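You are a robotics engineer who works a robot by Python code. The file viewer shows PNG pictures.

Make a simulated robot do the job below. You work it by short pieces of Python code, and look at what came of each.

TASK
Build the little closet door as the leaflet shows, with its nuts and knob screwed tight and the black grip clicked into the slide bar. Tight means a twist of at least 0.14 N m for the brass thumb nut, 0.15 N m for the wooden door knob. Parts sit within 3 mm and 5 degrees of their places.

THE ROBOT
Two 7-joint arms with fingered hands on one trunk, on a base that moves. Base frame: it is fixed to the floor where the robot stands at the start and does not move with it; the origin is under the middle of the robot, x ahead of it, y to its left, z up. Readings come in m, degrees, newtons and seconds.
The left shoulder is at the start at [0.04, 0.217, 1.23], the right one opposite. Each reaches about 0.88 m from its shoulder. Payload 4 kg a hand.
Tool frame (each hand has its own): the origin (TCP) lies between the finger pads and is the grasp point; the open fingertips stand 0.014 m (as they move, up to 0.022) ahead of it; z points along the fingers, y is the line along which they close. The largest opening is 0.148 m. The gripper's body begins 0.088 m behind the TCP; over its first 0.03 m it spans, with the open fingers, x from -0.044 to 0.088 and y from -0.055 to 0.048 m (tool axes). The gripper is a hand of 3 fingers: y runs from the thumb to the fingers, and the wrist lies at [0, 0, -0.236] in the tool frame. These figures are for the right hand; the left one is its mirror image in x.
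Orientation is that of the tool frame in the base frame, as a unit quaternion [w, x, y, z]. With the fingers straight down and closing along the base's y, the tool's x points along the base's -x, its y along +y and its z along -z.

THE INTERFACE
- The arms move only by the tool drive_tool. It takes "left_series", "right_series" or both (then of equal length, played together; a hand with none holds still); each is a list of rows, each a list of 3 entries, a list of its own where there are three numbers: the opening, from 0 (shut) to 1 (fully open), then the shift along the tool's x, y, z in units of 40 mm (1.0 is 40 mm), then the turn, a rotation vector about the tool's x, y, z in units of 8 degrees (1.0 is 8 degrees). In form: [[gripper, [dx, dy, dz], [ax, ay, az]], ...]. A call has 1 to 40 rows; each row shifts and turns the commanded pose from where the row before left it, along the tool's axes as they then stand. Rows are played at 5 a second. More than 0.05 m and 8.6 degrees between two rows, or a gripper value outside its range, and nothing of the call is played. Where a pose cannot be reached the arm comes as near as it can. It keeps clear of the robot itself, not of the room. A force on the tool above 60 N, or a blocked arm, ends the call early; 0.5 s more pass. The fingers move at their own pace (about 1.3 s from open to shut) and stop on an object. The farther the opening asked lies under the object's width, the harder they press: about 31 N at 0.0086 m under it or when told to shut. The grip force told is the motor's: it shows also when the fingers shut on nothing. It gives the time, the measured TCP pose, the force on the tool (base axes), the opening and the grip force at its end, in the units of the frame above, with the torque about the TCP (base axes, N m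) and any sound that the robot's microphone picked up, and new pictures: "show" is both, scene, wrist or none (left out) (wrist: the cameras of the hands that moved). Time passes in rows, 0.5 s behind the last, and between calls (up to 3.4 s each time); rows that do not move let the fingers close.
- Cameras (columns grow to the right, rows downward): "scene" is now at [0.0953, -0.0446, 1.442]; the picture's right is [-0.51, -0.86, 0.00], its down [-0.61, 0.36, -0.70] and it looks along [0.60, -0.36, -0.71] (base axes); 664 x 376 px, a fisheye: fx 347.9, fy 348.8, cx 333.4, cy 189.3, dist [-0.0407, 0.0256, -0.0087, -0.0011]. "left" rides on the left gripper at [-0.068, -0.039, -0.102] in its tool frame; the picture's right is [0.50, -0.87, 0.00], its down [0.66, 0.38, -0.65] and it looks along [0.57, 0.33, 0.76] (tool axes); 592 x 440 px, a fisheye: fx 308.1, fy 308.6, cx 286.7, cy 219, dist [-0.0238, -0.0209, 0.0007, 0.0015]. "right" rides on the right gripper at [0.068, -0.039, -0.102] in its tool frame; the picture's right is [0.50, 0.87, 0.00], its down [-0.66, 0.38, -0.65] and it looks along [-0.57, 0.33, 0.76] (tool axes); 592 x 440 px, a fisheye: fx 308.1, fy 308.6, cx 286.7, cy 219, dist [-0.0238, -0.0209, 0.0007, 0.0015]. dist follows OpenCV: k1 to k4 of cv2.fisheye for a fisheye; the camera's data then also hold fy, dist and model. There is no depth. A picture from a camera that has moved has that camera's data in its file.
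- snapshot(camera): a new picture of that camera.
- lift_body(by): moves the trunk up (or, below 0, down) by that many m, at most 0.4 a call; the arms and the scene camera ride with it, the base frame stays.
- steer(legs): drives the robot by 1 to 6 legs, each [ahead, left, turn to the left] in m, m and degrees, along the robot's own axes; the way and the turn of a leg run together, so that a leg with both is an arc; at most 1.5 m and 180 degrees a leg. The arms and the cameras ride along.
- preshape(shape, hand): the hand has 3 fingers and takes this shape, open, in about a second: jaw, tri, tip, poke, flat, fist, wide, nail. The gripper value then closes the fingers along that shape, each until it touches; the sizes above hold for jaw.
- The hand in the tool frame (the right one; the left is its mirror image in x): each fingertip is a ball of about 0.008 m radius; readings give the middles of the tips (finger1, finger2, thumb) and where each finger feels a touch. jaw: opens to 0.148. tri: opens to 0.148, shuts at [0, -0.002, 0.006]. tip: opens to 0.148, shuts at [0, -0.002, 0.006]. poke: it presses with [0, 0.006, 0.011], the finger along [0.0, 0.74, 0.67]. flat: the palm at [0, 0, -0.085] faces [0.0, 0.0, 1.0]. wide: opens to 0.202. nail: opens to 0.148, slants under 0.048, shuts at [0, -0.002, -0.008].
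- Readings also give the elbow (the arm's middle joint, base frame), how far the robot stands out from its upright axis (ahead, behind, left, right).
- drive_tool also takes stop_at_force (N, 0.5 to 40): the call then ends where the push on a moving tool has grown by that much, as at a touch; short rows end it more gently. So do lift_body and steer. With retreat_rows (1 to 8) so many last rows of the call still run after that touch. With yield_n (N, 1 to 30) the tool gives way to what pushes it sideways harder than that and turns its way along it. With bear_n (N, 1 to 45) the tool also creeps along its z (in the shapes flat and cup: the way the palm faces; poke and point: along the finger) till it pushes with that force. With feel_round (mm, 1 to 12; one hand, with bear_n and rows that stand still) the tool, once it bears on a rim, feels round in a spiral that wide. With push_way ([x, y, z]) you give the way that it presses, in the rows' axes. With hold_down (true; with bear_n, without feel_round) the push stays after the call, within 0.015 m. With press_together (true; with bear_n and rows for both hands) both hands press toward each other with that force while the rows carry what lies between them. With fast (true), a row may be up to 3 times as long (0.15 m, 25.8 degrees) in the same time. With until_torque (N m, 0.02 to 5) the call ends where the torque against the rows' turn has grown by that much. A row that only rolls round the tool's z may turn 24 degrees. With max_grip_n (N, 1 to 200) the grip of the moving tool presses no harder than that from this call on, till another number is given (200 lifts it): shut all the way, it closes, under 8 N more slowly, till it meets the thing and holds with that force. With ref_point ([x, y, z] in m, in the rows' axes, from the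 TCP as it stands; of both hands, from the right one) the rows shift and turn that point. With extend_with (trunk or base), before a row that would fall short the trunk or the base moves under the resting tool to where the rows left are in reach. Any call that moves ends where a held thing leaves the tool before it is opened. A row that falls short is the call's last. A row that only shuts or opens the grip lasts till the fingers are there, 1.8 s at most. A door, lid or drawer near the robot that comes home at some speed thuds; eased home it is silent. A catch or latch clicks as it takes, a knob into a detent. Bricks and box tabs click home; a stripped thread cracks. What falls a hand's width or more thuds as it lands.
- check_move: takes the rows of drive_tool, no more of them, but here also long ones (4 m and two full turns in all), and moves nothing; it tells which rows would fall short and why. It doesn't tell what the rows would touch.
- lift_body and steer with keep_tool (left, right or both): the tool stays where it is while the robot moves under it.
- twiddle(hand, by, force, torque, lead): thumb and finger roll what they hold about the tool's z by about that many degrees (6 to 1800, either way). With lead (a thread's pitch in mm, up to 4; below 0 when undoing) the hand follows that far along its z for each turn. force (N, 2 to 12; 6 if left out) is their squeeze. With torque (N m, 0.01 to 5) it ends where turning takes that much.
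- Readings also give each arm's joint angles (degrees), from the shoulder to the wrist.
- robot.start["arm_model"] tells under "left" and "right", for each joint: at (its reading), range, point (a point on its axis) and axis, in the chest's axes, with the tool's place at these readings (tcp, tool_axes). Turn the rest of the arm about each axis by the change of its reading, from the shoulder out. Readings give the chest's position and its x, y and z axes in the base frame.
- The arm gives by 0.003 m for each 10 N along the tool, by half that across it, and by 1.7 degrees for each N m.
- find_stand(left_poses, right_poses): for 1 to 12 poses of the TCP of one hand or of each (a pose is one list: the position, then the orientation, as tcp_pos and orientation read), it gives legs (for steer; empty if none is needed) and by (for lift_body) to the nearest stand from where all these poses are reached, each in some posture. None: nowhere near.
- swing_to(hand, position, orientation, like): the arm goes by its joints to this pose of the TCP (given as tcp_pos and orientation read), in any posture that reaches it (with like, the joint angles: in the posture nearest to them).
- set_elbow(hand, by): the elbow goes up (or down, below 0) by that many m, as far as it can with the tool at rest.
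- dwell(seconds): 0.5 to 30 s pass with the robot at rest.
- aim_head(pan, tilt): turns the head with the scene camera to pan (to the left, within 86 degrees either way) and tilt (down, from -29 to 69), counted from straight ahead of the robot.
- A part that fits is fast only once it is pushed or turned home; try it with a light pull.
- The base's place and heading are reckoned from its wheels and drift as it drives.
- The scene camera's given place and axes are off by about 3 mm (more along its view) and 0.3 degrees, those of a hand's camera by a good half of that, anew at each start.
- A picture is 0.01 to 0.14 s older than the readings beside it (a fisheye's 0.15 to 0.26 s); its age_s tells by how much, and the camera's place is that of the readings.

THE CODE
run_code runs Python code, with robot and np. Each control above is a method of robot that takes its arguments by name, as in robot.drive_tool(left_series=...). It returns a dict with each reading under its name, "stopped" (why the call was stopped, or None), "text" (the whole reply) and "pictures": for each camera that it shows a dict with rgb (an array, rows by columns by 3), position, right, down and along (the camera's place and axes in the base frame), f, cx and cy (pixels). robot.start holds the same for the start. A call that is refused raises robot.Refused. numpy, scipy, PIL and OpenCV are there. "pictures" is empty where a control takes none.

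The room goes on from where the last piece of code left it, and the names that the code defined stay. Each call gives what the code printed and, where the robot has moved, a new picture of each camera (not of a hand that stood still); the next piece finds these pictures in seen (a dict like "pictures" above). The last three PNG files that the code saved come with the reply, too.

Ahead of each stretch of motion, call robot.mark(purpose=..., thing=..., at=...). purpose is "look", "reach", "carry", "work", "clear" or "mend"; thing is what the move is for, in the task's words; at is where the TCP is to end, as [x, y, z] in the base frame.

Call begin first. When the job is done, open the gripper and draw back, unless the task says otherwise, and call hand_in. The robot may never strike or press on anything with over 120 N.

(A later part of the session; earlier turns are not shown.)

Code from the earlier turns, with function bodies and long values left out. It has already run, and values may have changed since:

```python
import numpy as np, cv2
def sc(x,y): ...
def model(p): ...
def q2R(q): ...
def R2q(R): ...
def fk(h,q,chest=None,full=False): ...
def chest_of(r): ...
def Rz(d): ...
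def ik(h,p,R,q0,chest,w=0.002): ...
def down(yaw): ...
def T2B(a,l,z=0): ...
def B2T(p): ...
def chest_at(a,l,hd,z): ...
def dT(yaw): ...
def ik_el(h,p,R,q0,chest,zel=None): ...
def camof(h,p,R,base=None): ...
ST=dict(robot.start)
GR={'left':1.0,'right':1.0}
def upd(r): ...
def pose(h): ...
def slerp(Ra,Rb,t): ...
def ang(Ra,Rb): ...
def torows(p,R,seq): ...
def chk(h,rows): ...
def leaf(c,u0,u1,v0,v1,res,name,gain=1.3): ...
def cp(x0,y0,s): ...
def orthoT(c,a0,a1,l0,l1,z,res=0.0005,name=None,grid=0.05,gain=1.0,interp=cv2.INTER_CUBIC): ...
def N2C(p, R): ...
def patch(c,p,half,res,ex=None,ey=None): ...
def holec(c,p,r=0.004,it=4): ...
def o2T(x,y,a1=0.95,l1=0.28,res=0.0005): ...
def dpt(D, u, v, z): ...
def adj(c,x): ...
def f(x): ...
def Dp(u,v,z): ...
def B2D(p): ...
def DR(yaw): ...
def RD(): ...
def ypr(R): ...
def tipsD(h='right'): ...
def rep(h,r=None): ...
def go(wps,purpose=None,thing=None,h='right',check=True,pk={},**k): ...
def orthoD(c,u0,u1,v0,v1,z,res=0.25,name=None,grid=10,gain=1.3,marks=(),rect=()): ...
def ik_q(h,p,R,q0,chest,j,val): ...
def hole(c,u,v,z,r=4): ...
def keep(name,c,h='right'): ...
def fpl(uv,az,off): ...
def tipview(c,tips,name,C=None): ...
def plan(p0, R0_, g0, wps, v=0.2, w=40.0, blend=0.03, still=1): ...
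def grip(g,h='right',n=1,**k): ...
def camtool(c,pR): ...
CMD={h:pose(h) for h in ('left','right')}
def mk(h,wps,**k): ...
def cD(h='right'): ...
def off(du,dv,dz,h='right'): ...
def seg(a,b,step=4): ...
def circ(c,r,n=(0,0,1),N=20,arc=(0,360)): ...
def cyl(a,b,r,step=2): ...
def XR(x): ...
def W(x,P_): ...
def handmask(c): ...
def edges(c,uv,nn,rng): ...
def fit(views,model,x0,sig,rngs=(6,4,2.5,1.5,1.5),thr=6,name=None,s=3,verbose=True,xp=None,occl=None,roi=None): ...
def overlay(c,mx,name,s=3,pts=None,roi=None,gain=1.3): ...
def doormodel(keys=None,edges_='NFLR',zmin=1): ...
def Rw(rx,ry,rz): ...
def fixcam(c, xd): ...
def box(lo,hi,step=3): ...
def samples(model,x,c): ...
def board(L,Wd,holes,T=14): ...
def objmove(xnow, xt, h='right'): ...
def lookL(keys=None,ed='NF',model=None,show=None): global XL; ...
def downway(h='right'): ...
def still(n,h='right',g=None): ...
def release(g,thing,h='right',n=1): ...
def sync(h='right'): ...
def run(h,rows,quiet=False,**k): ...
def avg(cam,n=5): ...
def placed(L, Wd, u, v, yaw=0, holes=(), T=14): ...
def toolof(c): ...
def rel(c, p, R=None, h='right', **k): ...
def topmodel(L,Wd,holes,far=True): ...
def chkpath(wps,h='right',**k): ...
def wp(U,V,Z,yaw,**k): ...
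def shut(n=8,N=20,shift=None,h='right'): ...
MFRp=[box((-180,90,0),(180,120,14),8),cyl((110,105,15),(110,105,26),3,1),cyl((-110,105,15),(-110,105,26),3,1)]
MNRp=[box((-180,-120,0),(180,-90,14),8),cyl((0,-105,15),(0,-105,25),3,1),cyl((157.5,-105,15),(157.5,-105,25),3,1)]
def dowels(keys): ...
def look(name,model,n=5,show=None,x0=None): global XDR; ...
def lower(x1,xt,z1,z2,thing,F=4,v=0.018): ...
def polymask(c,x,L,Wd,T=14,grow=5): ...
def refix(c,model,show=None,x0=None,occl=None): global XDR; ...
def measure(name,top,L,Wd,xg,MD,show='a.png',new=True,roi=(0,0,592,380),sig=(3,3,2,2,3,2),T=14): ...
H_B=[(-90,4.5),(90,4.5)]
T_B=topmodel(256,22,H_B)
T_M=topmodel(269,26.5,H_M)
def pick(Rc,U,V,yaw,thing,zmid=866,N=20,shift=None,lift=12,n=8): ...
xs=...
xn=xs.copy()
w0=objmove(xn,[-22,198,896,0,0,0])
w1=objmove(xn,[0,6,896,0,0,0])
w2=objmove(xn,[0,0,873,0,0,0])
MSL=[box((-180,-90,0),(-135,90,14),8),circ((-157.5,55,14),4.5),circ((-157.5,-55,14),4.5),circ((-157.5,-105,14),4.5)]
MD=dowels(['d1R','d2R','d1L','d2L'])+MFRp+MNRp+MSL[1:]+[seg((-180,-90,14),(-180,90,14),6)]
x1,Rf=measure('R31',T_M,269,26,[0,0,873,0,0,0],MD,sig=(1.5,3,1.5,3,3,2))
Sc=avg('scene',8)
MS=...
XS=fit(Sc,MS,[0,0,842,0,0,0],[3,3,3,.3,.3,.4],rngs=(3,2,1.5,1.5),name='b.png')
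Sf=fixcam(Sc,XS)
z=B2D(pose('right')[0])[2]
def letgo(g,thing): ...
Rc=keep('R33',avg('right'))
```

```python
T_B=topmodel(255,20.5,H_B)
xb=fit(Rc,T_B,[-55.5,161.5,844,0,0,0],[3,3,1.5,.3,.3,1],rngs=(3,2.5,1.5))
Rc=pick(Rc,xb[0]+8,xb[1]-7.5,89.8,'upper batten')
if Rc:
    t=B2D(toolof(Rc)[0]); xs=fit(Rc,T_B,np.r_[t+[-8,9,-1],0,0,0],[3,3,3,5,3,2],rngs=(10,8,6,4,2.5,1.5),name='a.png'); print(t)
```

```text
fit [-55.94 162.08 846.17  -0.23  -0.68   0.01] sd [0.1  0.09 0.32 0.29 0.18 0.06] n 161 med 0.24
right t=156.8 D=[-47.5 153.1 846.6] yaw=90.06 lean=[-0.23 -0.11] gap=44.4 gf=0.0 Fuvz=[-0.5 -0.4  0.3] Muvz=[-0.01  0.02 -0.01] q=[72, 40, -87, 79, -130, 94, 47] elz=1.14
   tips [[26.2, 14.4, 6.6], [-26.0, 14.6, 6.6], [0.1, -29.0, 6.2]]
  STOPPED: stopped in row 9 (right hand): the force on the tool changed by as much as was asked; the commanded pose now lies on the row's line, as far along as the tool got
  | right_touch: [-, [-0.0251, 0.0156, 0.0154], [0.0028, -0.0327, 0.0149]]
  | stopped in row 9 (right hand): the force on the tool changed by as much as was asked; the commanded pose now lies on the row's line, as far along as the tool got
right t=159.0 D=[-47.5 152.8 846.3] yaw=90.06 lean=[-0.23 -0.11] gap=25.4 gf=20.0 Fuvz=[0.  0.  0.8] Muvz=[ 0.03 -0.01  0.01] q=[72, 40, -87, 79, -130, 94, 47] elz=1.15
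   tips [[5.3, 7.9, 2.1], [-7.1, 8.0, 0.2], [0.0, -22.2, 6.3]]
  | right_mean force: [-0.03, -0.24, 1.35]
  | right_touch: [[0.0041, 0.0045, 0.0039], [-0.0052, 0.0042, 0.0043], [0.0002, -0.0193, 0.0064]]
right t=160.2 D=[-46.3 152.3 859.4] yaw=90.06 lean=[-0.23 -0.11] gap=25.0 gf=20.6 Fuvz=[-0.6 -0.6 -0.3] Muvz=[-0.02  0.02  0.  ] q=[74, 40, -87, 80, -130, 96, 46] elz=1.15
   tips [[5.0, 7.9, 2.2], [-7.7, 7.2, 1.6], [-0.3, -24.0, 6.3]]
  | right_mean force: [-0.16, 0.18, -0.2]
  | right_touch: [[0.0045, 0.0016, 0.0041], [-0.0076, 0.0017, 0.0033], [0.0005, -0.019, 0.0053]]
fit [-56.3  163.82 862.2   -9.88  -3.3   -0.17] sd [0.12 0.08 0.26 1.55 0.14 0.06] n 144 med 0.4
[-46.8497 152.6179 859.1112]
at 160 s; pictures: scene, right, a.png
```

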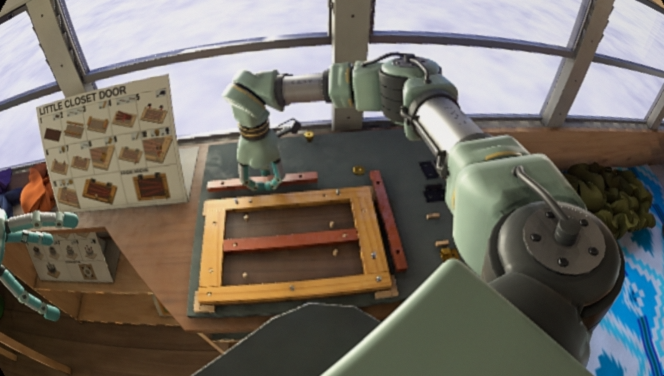

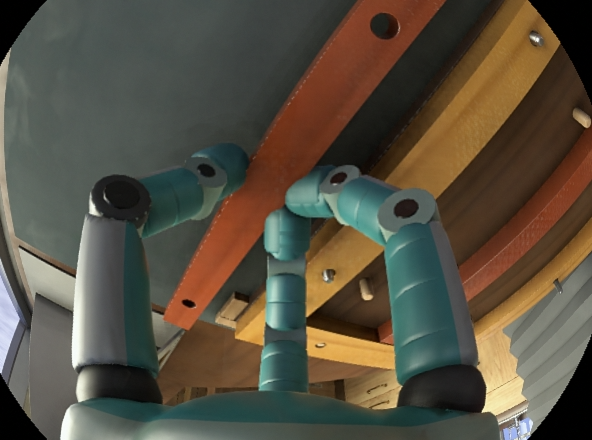

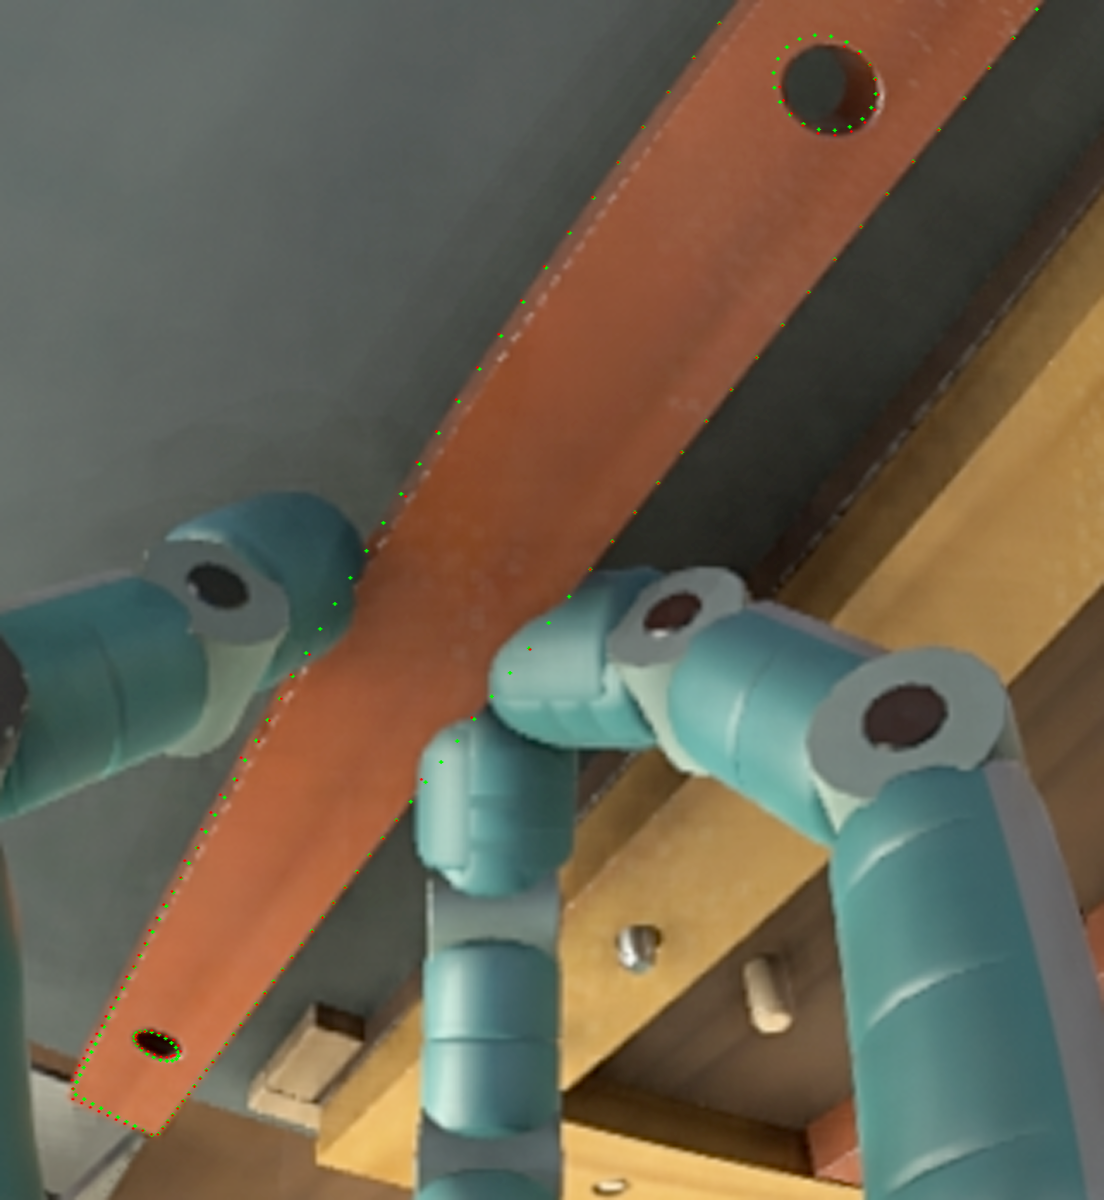

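```python
B_B=board(255,20.4,H_B)
xs=fit(Rc,B_B,np.r_[t+[-8,9.5,-1],-1,-1,0],[3,3,3,5,3,2],rngs=(5,4,2.5,1.5),name='a.png')
```

```text
fit [-56.14 162.51 859.85  -3.71  -1.91  -0.72] sd [0.08 0.1  0.22 0.4  0.13 0.05] n 192 med 0.15
at 160 s; pictures: a.png
```

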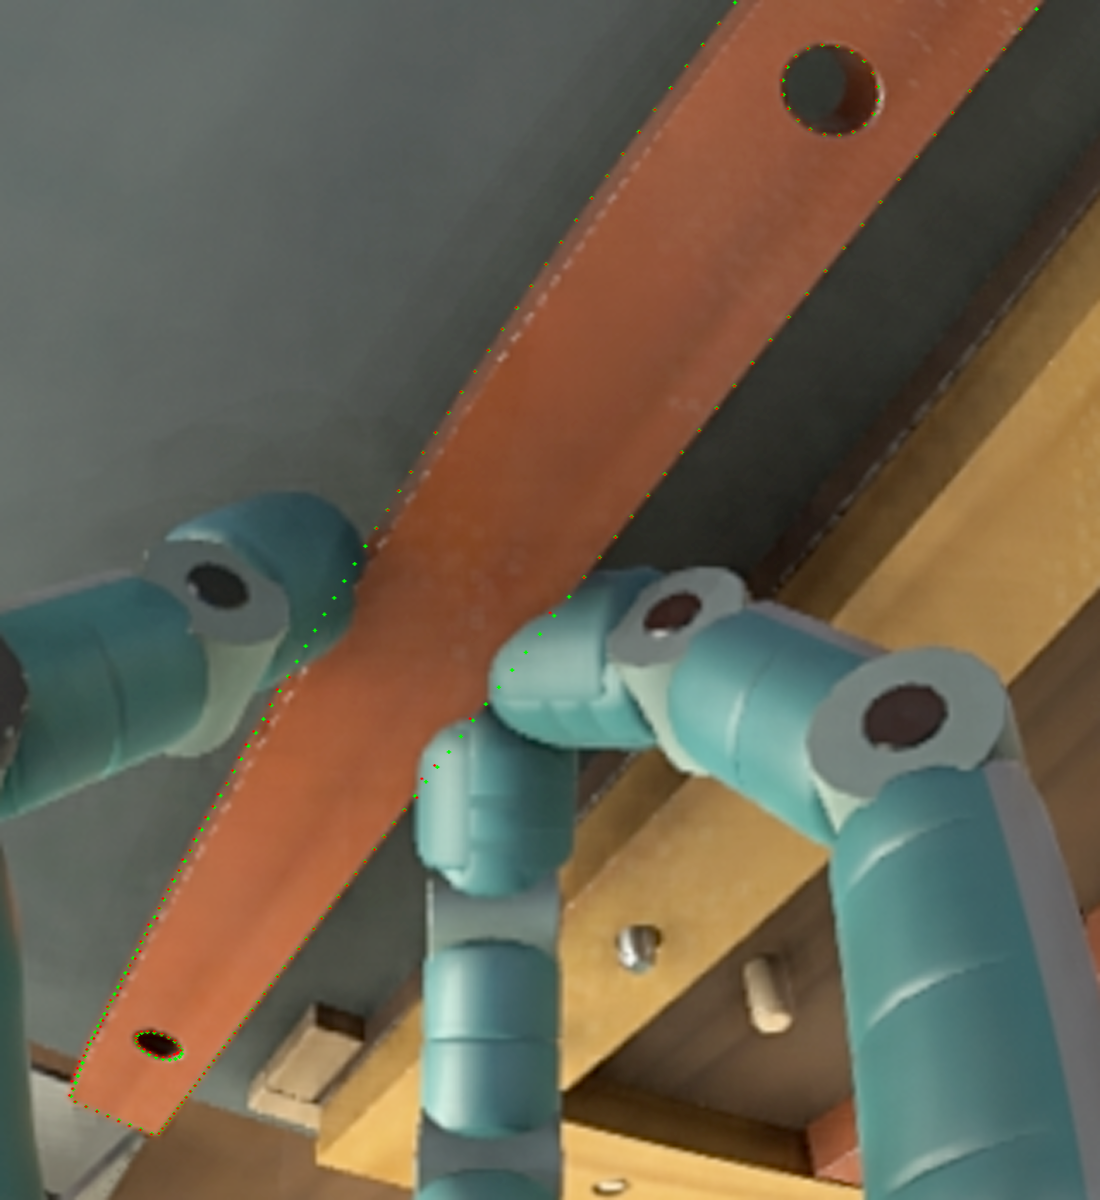

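```python
xn=xs.copy()
w0=objmove(xn,[-53,153,897,0,0,-1]); w1=objmove(xn,[-2,54,897,0,0,-11]); w2=objmove(xn,[0,50,872,0,0,-11.02]); w0['v']=0.08; w2['v']=0.05
go([w0,w1,w2],'carry','upper batten',pk=dict(v=0.12,blend=0.015,still=5))
MBM=[box((-134.5,-13,0),(134.5,13,14),8),circ((110,0,14),4.5),circ((-110,0,14),4.5)]
MD=dowels(['d2R','d2L'])+MFRp+MNRp+MSL[1:]+[seg((-180,-90,14),(-180,90,14),6)]+MBM
x1,Rf=measure('R35',B_B,255,21,[0,50,872,0,0,-11],MD,sig=(3,3,2,3,3,2))
```

```text
right t=163.5 D=[  7.4  38.3 869.9] yaw=79.95 lean=[-1.33  3.99] gap=25.0 gf=20.0 Fuvz=[-0.7 -0.1 -0.4] Muvz=[-0.    0.01  0.01] q=[68, 52, -86, 117, -143, 101, 80] elz=1.15
   tips [[5.0, 7.9, 2.2], [-7.7, 7.2, 1.6], [-0.3, -24.0, 6.3]]
  | right_mean force: [0.02, 0.0, -0.39]
  | right_touch: [[0.0046, 0.0022, 0.0037], [-0.0071, 0.002, 0.0037], [-0.0003, -0.0191, 0.0051]]
fit [  1.51   0.38 839.15  -0.07  -0.04   0.01] sd [0.07 0.04 0.07 0.05 0.03 0.03] n 359 med 0.26
fit [ -2.34  49.95 871.03   1.91   0.1  -11.79] sd [0.09 0.13 0.27 0.53 0.15 0.04] n 191 med 0.22
at 164 s; pictures: scene, right, a.png
```

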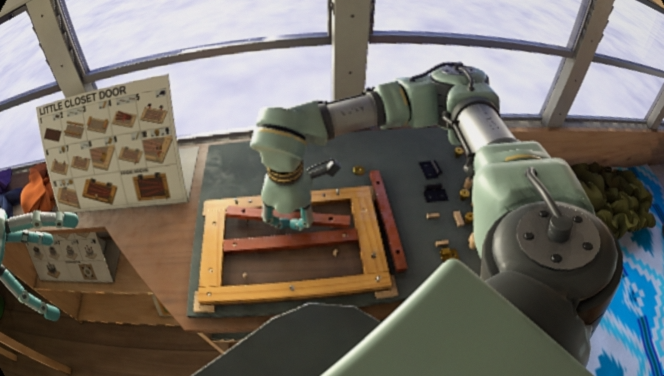

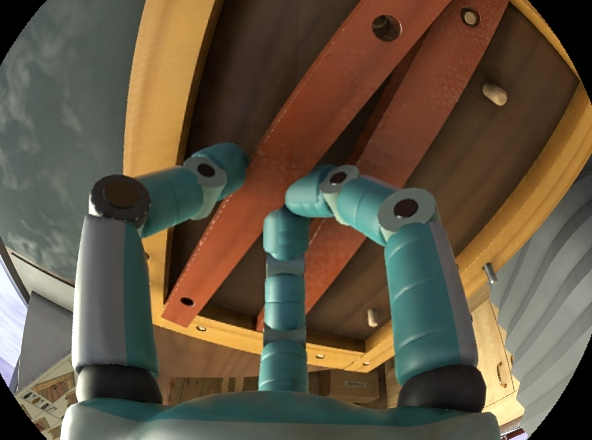

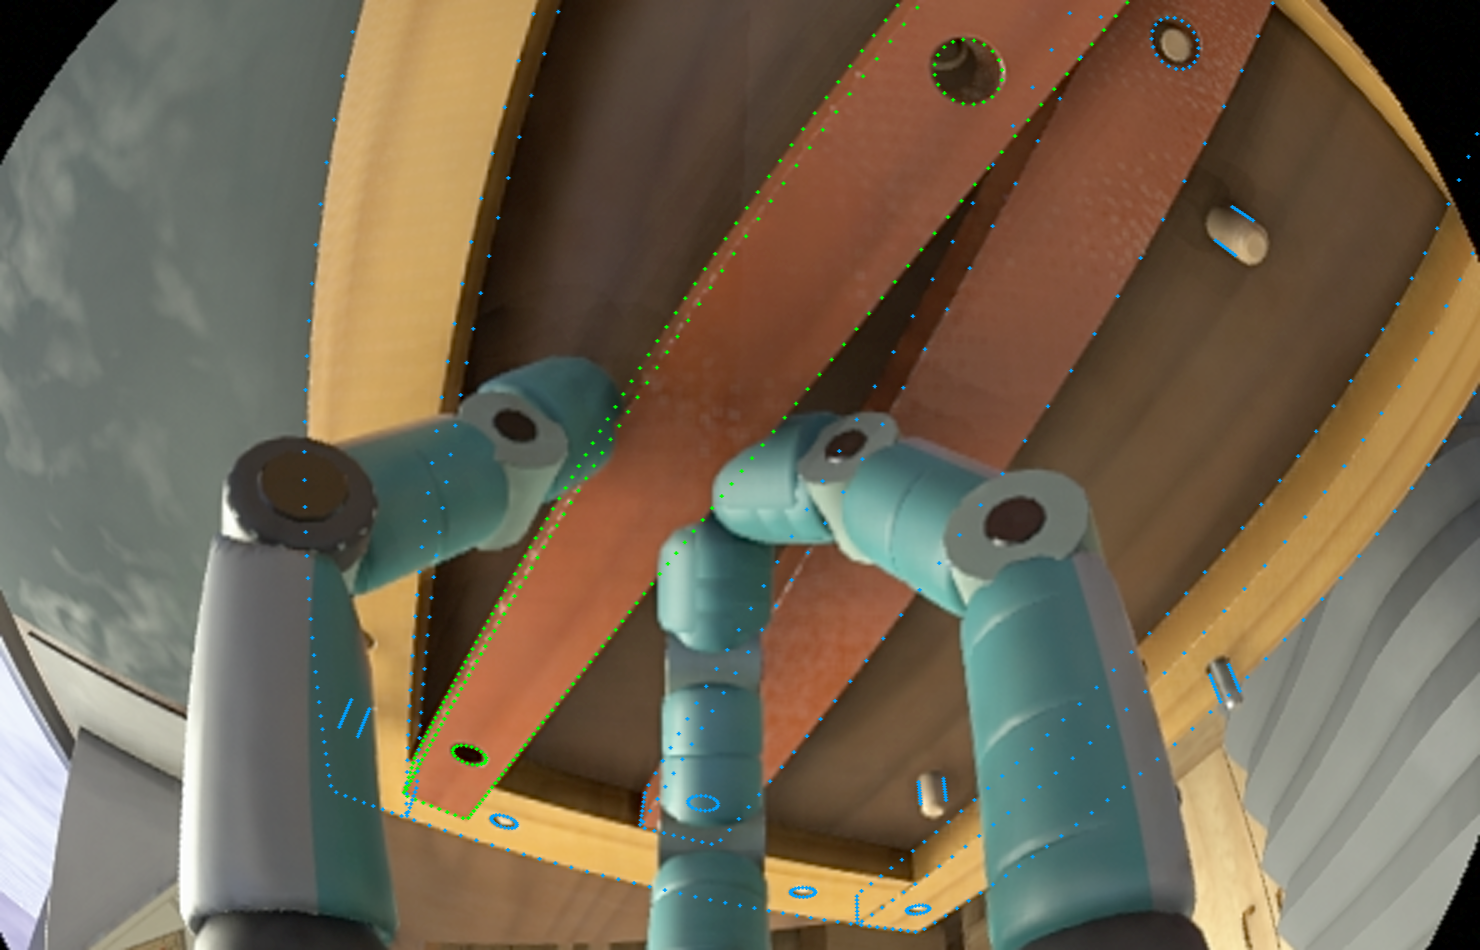

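```python
def lower(x1,xt,z1,z2,thing,F=5,v=0.015,pause=1):
    a=np.array(xt,float); a[2]=z1; b=a.copy(); b[2]=z2
    w1=objmove(x1,a); w2=objmove(x1,b); p,R=CMD['right']; g=GR['right']
    s1=plan(p,R,g,[w1],v=0.008,w=10,still=pause); s2=plan(w1['p'],w1['R'],g,[w2],v=v,still=0)
    robot.mark(purpose='carry',thing=thing,at=[float(x) for x in w2['p']])
    return run('right',torows(p,R,s1+s2),stop_at_force=F)
x1[3]=1.2
r=lower(x1,[0,50,0,0,0,-11.02],870,851,'upper batten')
z=B2D(pose('right')[0])[2]
x2,Rf=measure('R36',B_B,255,21,[0,50,z+1,0,0,-11],MD,sig=(2,2,2,3,3,2))
```

```text
right t=166.3 D=[  8.6  37.7 854.2] yaw=80.45 lean=[-1.45  2.84] gap=25.7 gf=20.1 Fuvz=[-0.8  0.4  1.7] Muvz=[-0.    0.01  0.05] q=[66, 52, -86, 115, -143, 98, 78] elz=1.14
   tips [[5.0, 7.9, 2.2], [-7.7, 7.2, 1.6], [-0.2, -23.8, 5.5]]
  STOPPED: stopped in row 11 (right hand): the force on the tool changed by as much as was asked; the commanded pose now lies on the row's line, as far along as the tool got
  | right_touch: [[0.0053, 0.0012, 0.0041], [-0.0072, 0.0019, 0.0038], [-0.0001, -0.0197, 0.0049]]
  | stopped in row 11 (right hand): the force on the tool changed by as much as was asked; the commanded pose now lies on the row's line, as far along as the tool got
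fit [  0.97   0.85 839.38  -0.09  -0.03   0.05] sd [0.06 0.04 0.06 0.05 0.03 0.03] n 332 med 0.27
fit [  0.05  50.83 858.11  -1.25   0.08 -11.12] sd [0.07 0.1  0.23 0.38 0.13 0.04] n 176 med 0.11
at 166 s; pictures: scene, right, a.png
```

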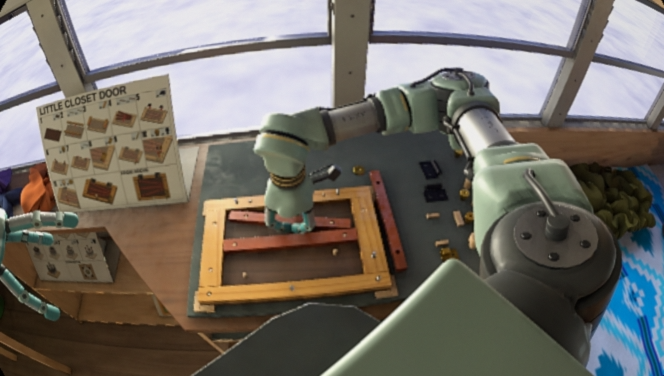

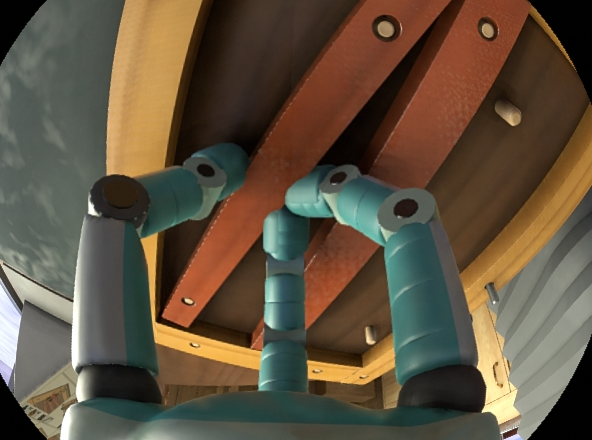

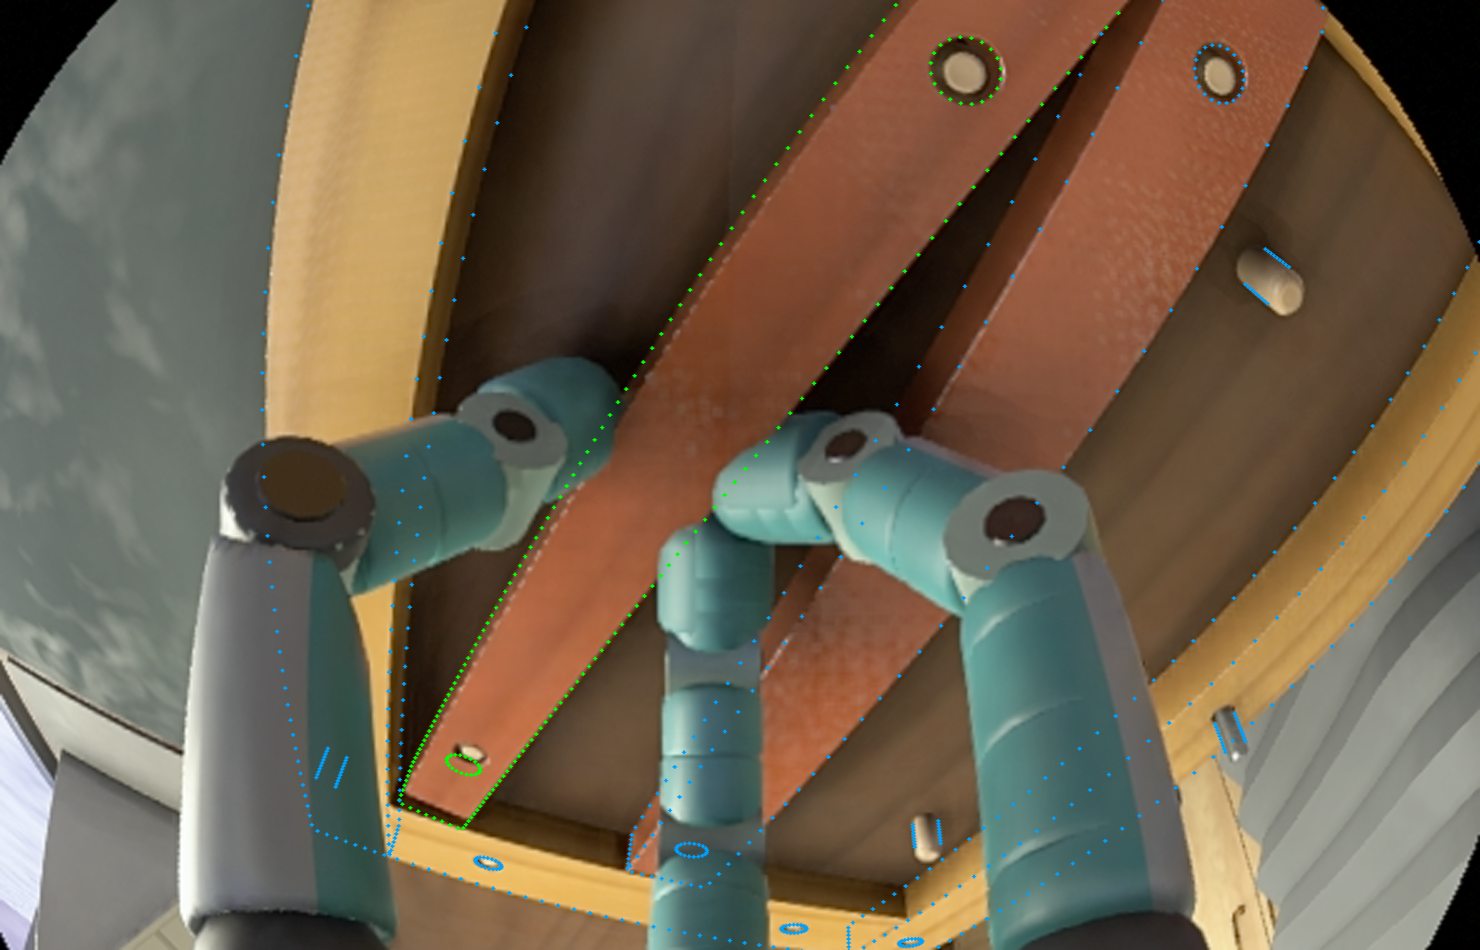

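```python
sync(); release(0.25,'upper batten')
go([dict(p=off(0,0,45),v=0.1),wp(200,36,905,0,g=0.3),wp(209,35,882,0,v=0.08)],'reach','lower batten',pk=dict(v=0.18,blend=0.015,still=3))
Rc=keep('R37',avg('right'))
xb=fit(Rc,B_B,[207.5,43,845.5,0,0,91],[3,3,1.5,.3,.3,1],rngs=(6,4,2.5,1.5),name='a.png')
print(B2D(toolof(Rc)[0]),tipsD())
```

```text
right t=171.5 D=[209.8  38.7 881.5] yaw=0.19 lean=[-0.2  -0.26] gap=44.0 gf=0.1 Fuvz=[0.6 0.1 1. ] Muvz=[ 0.02 -0.   -0.01] q=[49, 84, -70, 125, -132, 89, 141] elz=1.20
   tips [[26.0, 15.2, 5.6], [-26.3, 14.4, 6.4], [-0.1, -30.2, 5.5]]
  | right_mean force: [0.03, -0.14, -0.11]
fit [206.83  43.68 846.62  -0.07   1.    91.62] sd [0.07 0.11 0.24 0.19 0.13 0.04] n 280 med 0.18
[209.8739  38.7917 881.6859] [[194.6388  12.5923 876.0692]
 [195.267   64.8905 875.0311]
 [239.9543  38.8384 875.8961]]
at 172 s; pictures: scene, right, a.png
```

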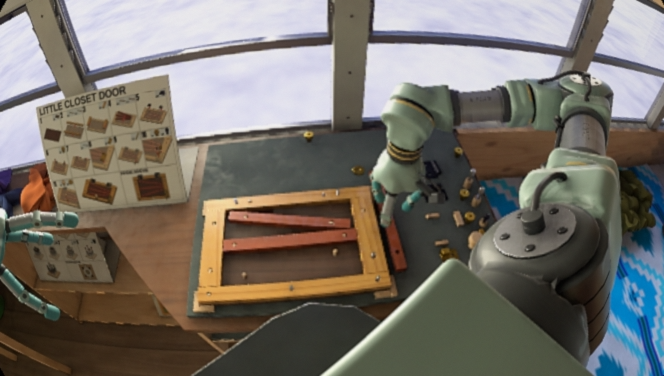

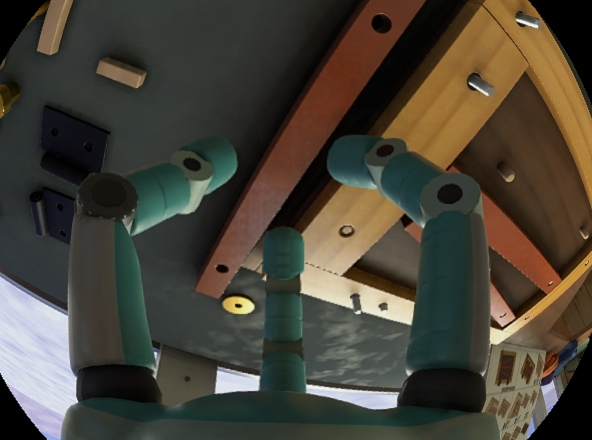

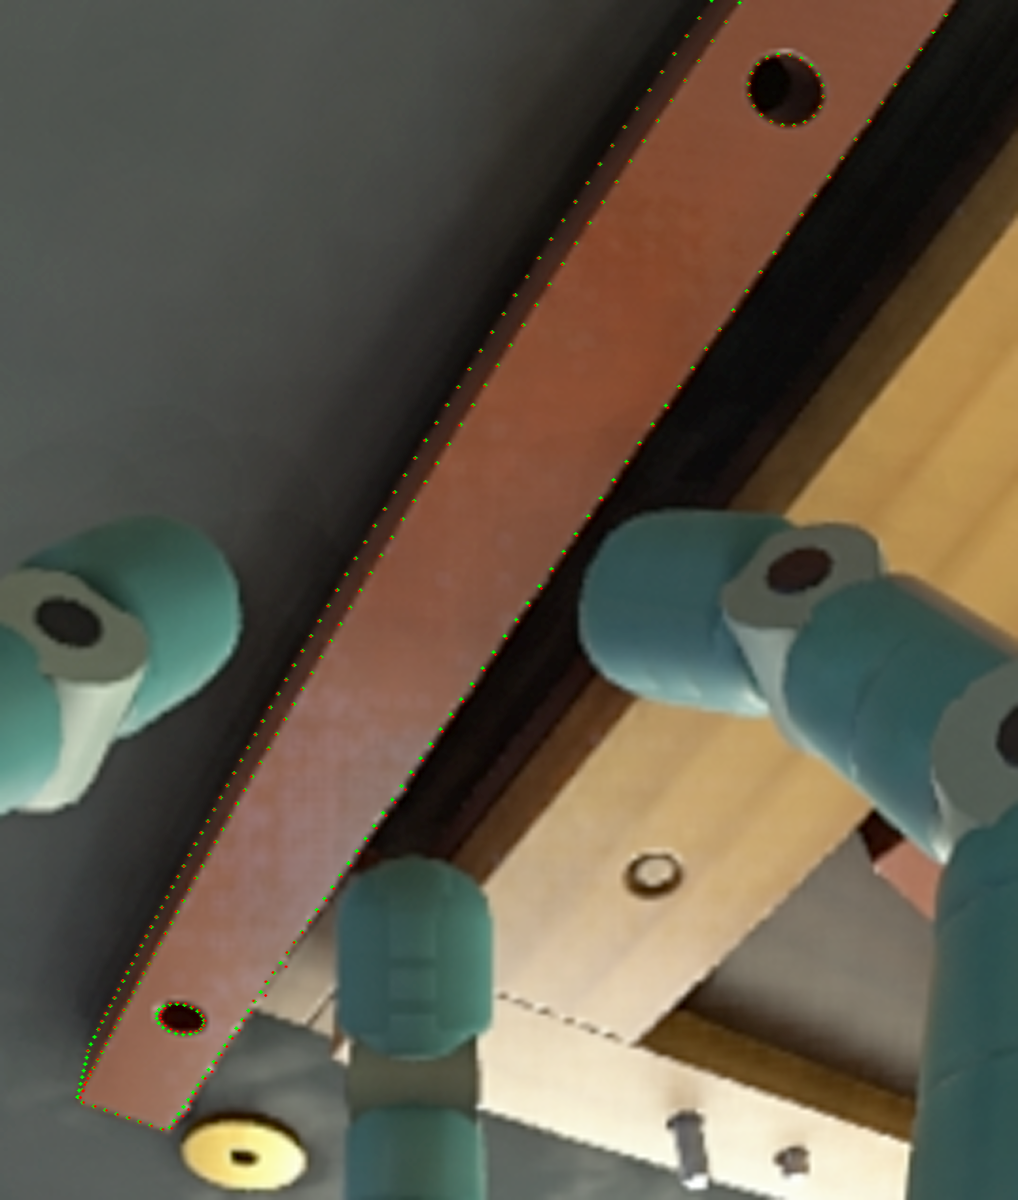

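```python
w1=rel(Rc,Dp(207.8,37,868),DR(1.2)); w2=rel(Rc,Dp(207.8,37,855),DR(1.2))
go([w1,w2],'reach','lower batten',pk=dict(v=0.02,still=0,blend=0.003),stop_at_force=2)
sync()
go([dict(p=off(2,0,-1.5)),dict(p=off(10,0,-2.5))],pk=dict(v=0.014,still=1,blend=0.001))
Rc=keep('R38',avg('right',3))
xb=fit(Rc,B_B,[215,43,845.5,0,0,91],[5,3,1.5,.3,.3,2],rngs=(12,8,6,4,2.5,1.5)); print(B2D(toolof(Rc)[0]))
```

```text
right t=173.7 D=[208.6  35.7 861.8] yaw=0.77 lean=[0.21 0.15] gap=43.9 gf=0.0 Fuvz=[ 0.3 -0.2  1.5] Muvz=[-0.    0.01  0.01] q=[46, 82, -71, 124, -135, 87, 142] elz=1.19
   tips [[26.0, 15.2, 5.6], [-26.3, 14.4, 6.4], [-0.1, -30.2, 5.5]]
  STOPPED: stopped in row 8 (right hand): the force on the tool changed by as much as was asked; the commanded pose now lies on the row's line, as far along as the tool got
  | right_touch: [[0.0274, 0.0108, 0.0149], -, -]
  | stopped in row 8 (right hand): the force on the tool changed by as much as was asked; the commanded pose now lies on the row's line, as far along as the tool got
right t=175.3 D=[217.5  36.9 861.1] yaw=0.88 lean=[-0.07  0.45] gap=44.5 gf=0.0 Fuvz=[-2.7  0.5  5.6] Muvz=[-0.03  0.12 -0.06] q=[45, 84, -71, 124, -134, 85, 142] elz=1.19
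   tips [[26.1, 15.4, 4.9], [-25.7, 16.3, 5.5], [-0.1, -30.2, 5.5]]
  | right_touch: [[0.026, 0.0131, 0.0149], [-0.0254, 0.0128, 0.0153], -]
fit [208.66  44.22 845.57   0.09   0.03  92.79] sd [0.14 0.21 0.4  0.28 0.21 0.08] n 154 med 0.47
[216.5435  38.1061 860.8865]
at 175 s; pictures: scene, right
```

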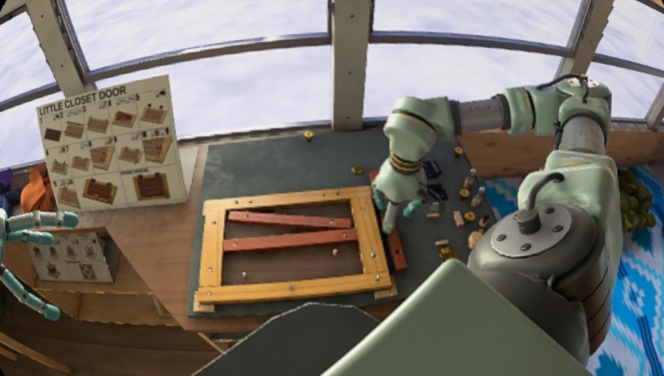

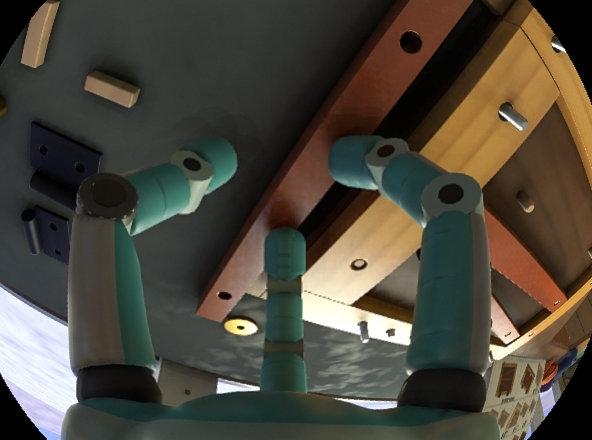

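```python
sync()
go([dict(p=off(-1,0,3.5)),dict(p=off(-11,0,3.5))],'mend','lower batten',pk=dict(v=0.025,still=1,blend=0.001),quiet=True)
go([dict(p=off(0,0,-9))],pk=dict(v=0.015,still=0),stop_at_force=2)
z=B2D(pose('right')[0])[2]
if z<859:
    sync()
    go([dict(p=off(9,0,-0.5))],pk=dict(v=0.015,still=1))
    Rc=keep('R39',avg('right',3))
    xb=fit(Rc,B_B,[216,44,845.5,0,0,92],[5,3,1.5,.3,.3,2],rngs=(12,8,6,4,2.5,1.5),name='a.png'); print(B2D(toolof(Rc)[0]))
```

```text
right t=177.6 D=[207.5  35.6 861.2] yaw=0.77 lean=[0.21 0.15] gap=42.8 gf=0.1 Fuvz=[ 0.5 -0.4  2.9] Muvz=[-0.03  0.01  0.02] q=[46, 82, -70, 124, -135, 87, 143] elz=1.19
   tips [[26.6, 13.8, 6.5], [-25.2, 14.7, 6.7], [-0.1, -30.2, 5.5]]
  STOPPED: stopped in row 3 (right hand): the force on the tool changed by as much as was asked; the commanded pose now lies on the row's line, as far along as the tool got
  | right_touch: [[0.0261, 0.0099, 0.0149], [-0.0279, 0.0109, 0.0144], -]
  | stopped in row 3 (right hand): the force on the tool changed by as much as was asked; the commanded pose now lies on the row's line, as far along as the tool got
at 178 s; pictures: scene, right
```

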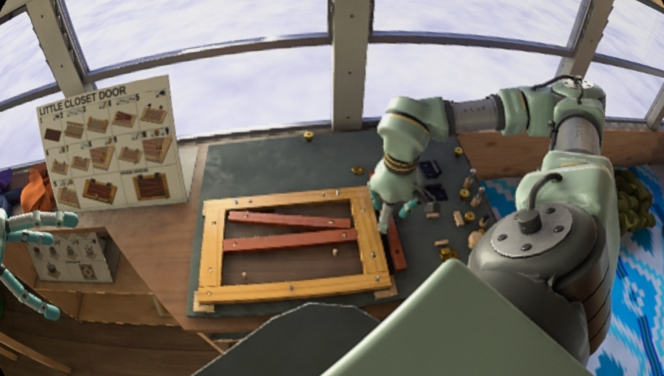

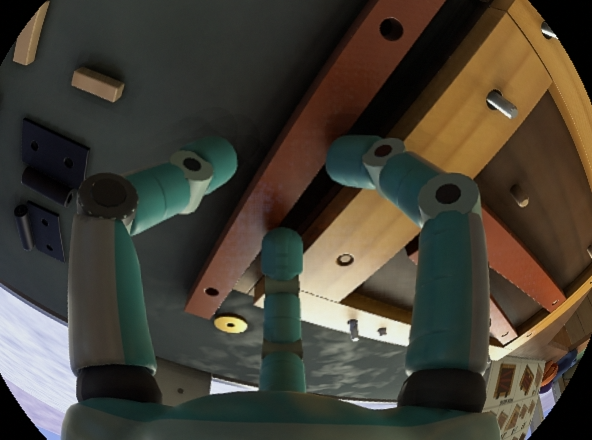

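```python
sync()
go([dict(p=off(0,0,2.5)),dict(p=off(-3.8,0,2.5))],'mend','lower batten',pk=dict(v=0.015,still=2,blend=0.001),quiet=True)
go([dict(p=off(0,0,-9))],pk=dict(v=0.012,still=0),stop_at_force=2)
Rc=keep('R39',avg('right',3))
xb=fit(Rc,B_B,[208,44,845.5,0,0,92],[5,3,1.5,.3,.3,2],rngs=(8,6,4,2.5,1.5),name='a.png'); print(B2D(toolof(Rc)[0]))
```

```text
right t=180.3 D=[204.2  36.2 856.3] yaw=0.77 lean=[0.21 0.15] gap=43.9 gf=0.1 Fuvz=[ 0.9 -0.4  0.5] Muvz=[-0.02  0.02  0.01] q=[46, 81, -71, 124, -135, 87, 143] elz=1.18
   tips [[26.7, 15.3, 6.0], [-25.9, 13.8, 5.9], [-0.1, -30.2, 5.5]]
  STOPPED: stopped in row 5 (right hand): the force on the tool changed by as much as was asked; the commanded pose now lies on the row's line, as far along as the tool got
  | right_touch: [[0.0336, 0.026, 0.0015], [-0.033, 0.0252, 0.0011], -]
  | stopped in row 5 (right hand): the force on the tool changed by as much as was asked; the commanded pose now lies on the row's line, as far along as the tool got
fit [207.56  43.37 847.22  -0.09   0.79  91.56] sd [0.05 0.09 0.17 0.17 0.1  0.04] n 271 med 0.13
[203.9985  36.8233 856.333 ]
at 180 s; pictures: scene, right, a.png
```

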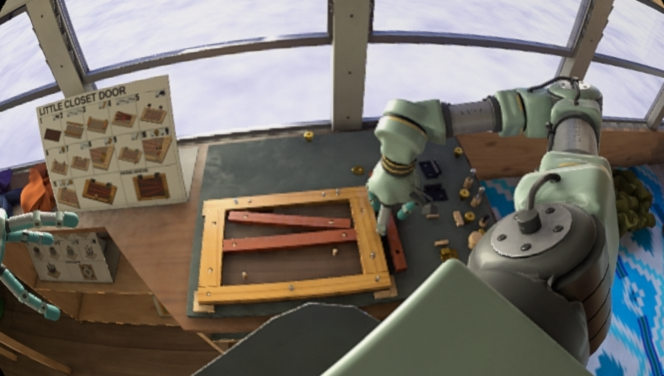

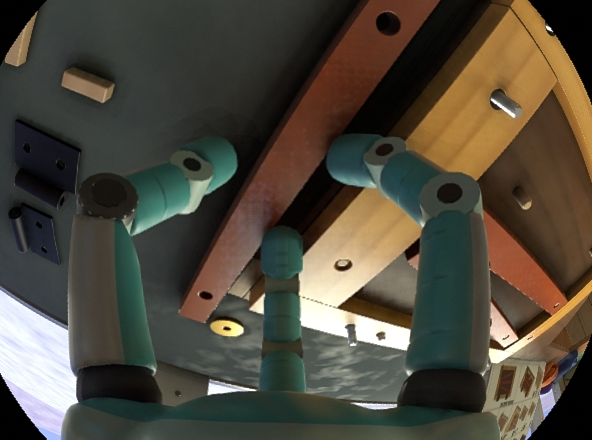

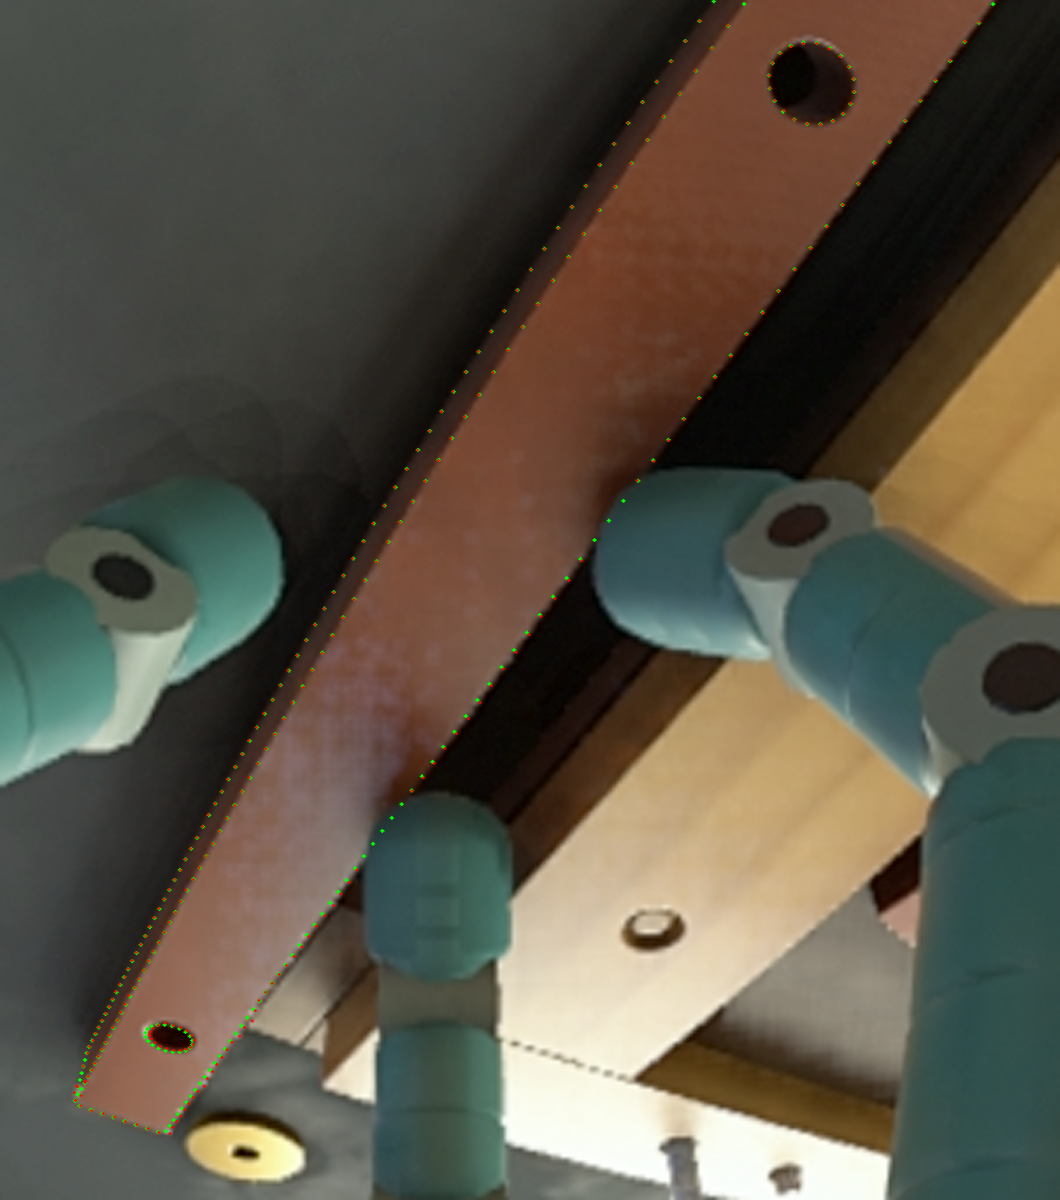

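```python
sync()
go([dict(p=off(10,0,-2)),dict(p=off(10.5,0,-14))],'reach','lower batten',pk=dict(v=0.016,still=0,blend=0.002),stop_at_force=3)
if B2D(pose('right')[0])[2]<848.5:
    shut(8,20,(0,3,0))
    if ST['right_grasp_force']<15: shut(4)
    go([dict(p=off(0,0,12),v=0.03)],'carry','lower batten',pk=dict(still=3))
    Rc=keep('R40',avg('right')); t=B2D(toolof(Rc)[0])
    xs=fit(Rc,B_B,np.r_[t+[9,7,0],-2,0,91],[3,3,3,5,3,2],rngs=(8,6,4,2.5,1.5),name='a.png'); print(t)
```

```text
right t=182.5 D=[212.3  35.9 846.2] yaw=0.77 lean=[0.21 0.15] gap=44.6 gf=0.0 Fuvz=[ 0.4 -0.5  2. ] Muvz=[-0.06  0.03 -0.03] q=[44, 82, -71, 123, -135, 84, 143] elz=1.18
   tips [[26.7, 15.3, 6.0], [-26.1, 14.4, 5.9], [-0.1, -30.2, 5.5]]
  STOPPED: stopped in row 8 (right hand): the force on the tool changed by as much as was asked; the commanded pose now lies on the row's line, as far along as the tool got
  | right_touch: [[0.0248, 0.0167, 0.0148], -, -]
  | stopped in row 8 (right hand): the force on the tool changed by as much as was asked; the commanded pose now lies on the row's line, as far along as the tool got
right t=185.1 D=[211.   35.7 848.1] yaw=0.77 lean=[0.19 0.26] gap=24.1 gf=19.4 Fuvz=[-0.4  0.2  0.6] Muvz=[0.01 0.01 0.05] q=[44, 82, -71, 123, -135, 85, 143] elz=1.18
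   tips [[8.1, 8.1, 1.8], [-3.5, 8.4, 1.8], [-0.2, -23.2, 5.5]]
  | right_mean force: [-0.15, -0.16, -0.12]
  | right_touch: [[0.0062, 0.0035, 0.0047], [-0.0026, 0.0046, 0.0046], [0.0006, -0.0194, 0.0061]]
right t=186.3 D=[210.9  35.6 860.5] yaw=0.77 lean=[0.19 0.26] gap=23.9 gf=19.7 Fuvz=[-0.1 -0.4 -0.8] Muvz=[-0.05 -0.    0.  ] q=[45, 82, -70, 124, -135, 87, 142] elz=1.19
   tips [[8.3, 7.2, 2.2], [-4.2, 7.0, 2.5], [-0.5, -24.4, 6.0]]
  | right_mean force: [-0.13, 0.39, -0.1]
  | right_touch: [[0.0069, 0.0023, 0.0049], [-0.004, 0.0031, 0.0051], [-0.0005, -0.0188, 0.0059]]
fit [219.57  42.63 862.44   4.3    1.07  93.32] sd [0.15 0.12 0.33 0.55 0.2  0.06] n 176 med 0.3
[210.4299  37.0151 860.7718]
at 186 s; pictures: scene, right, a.png
```

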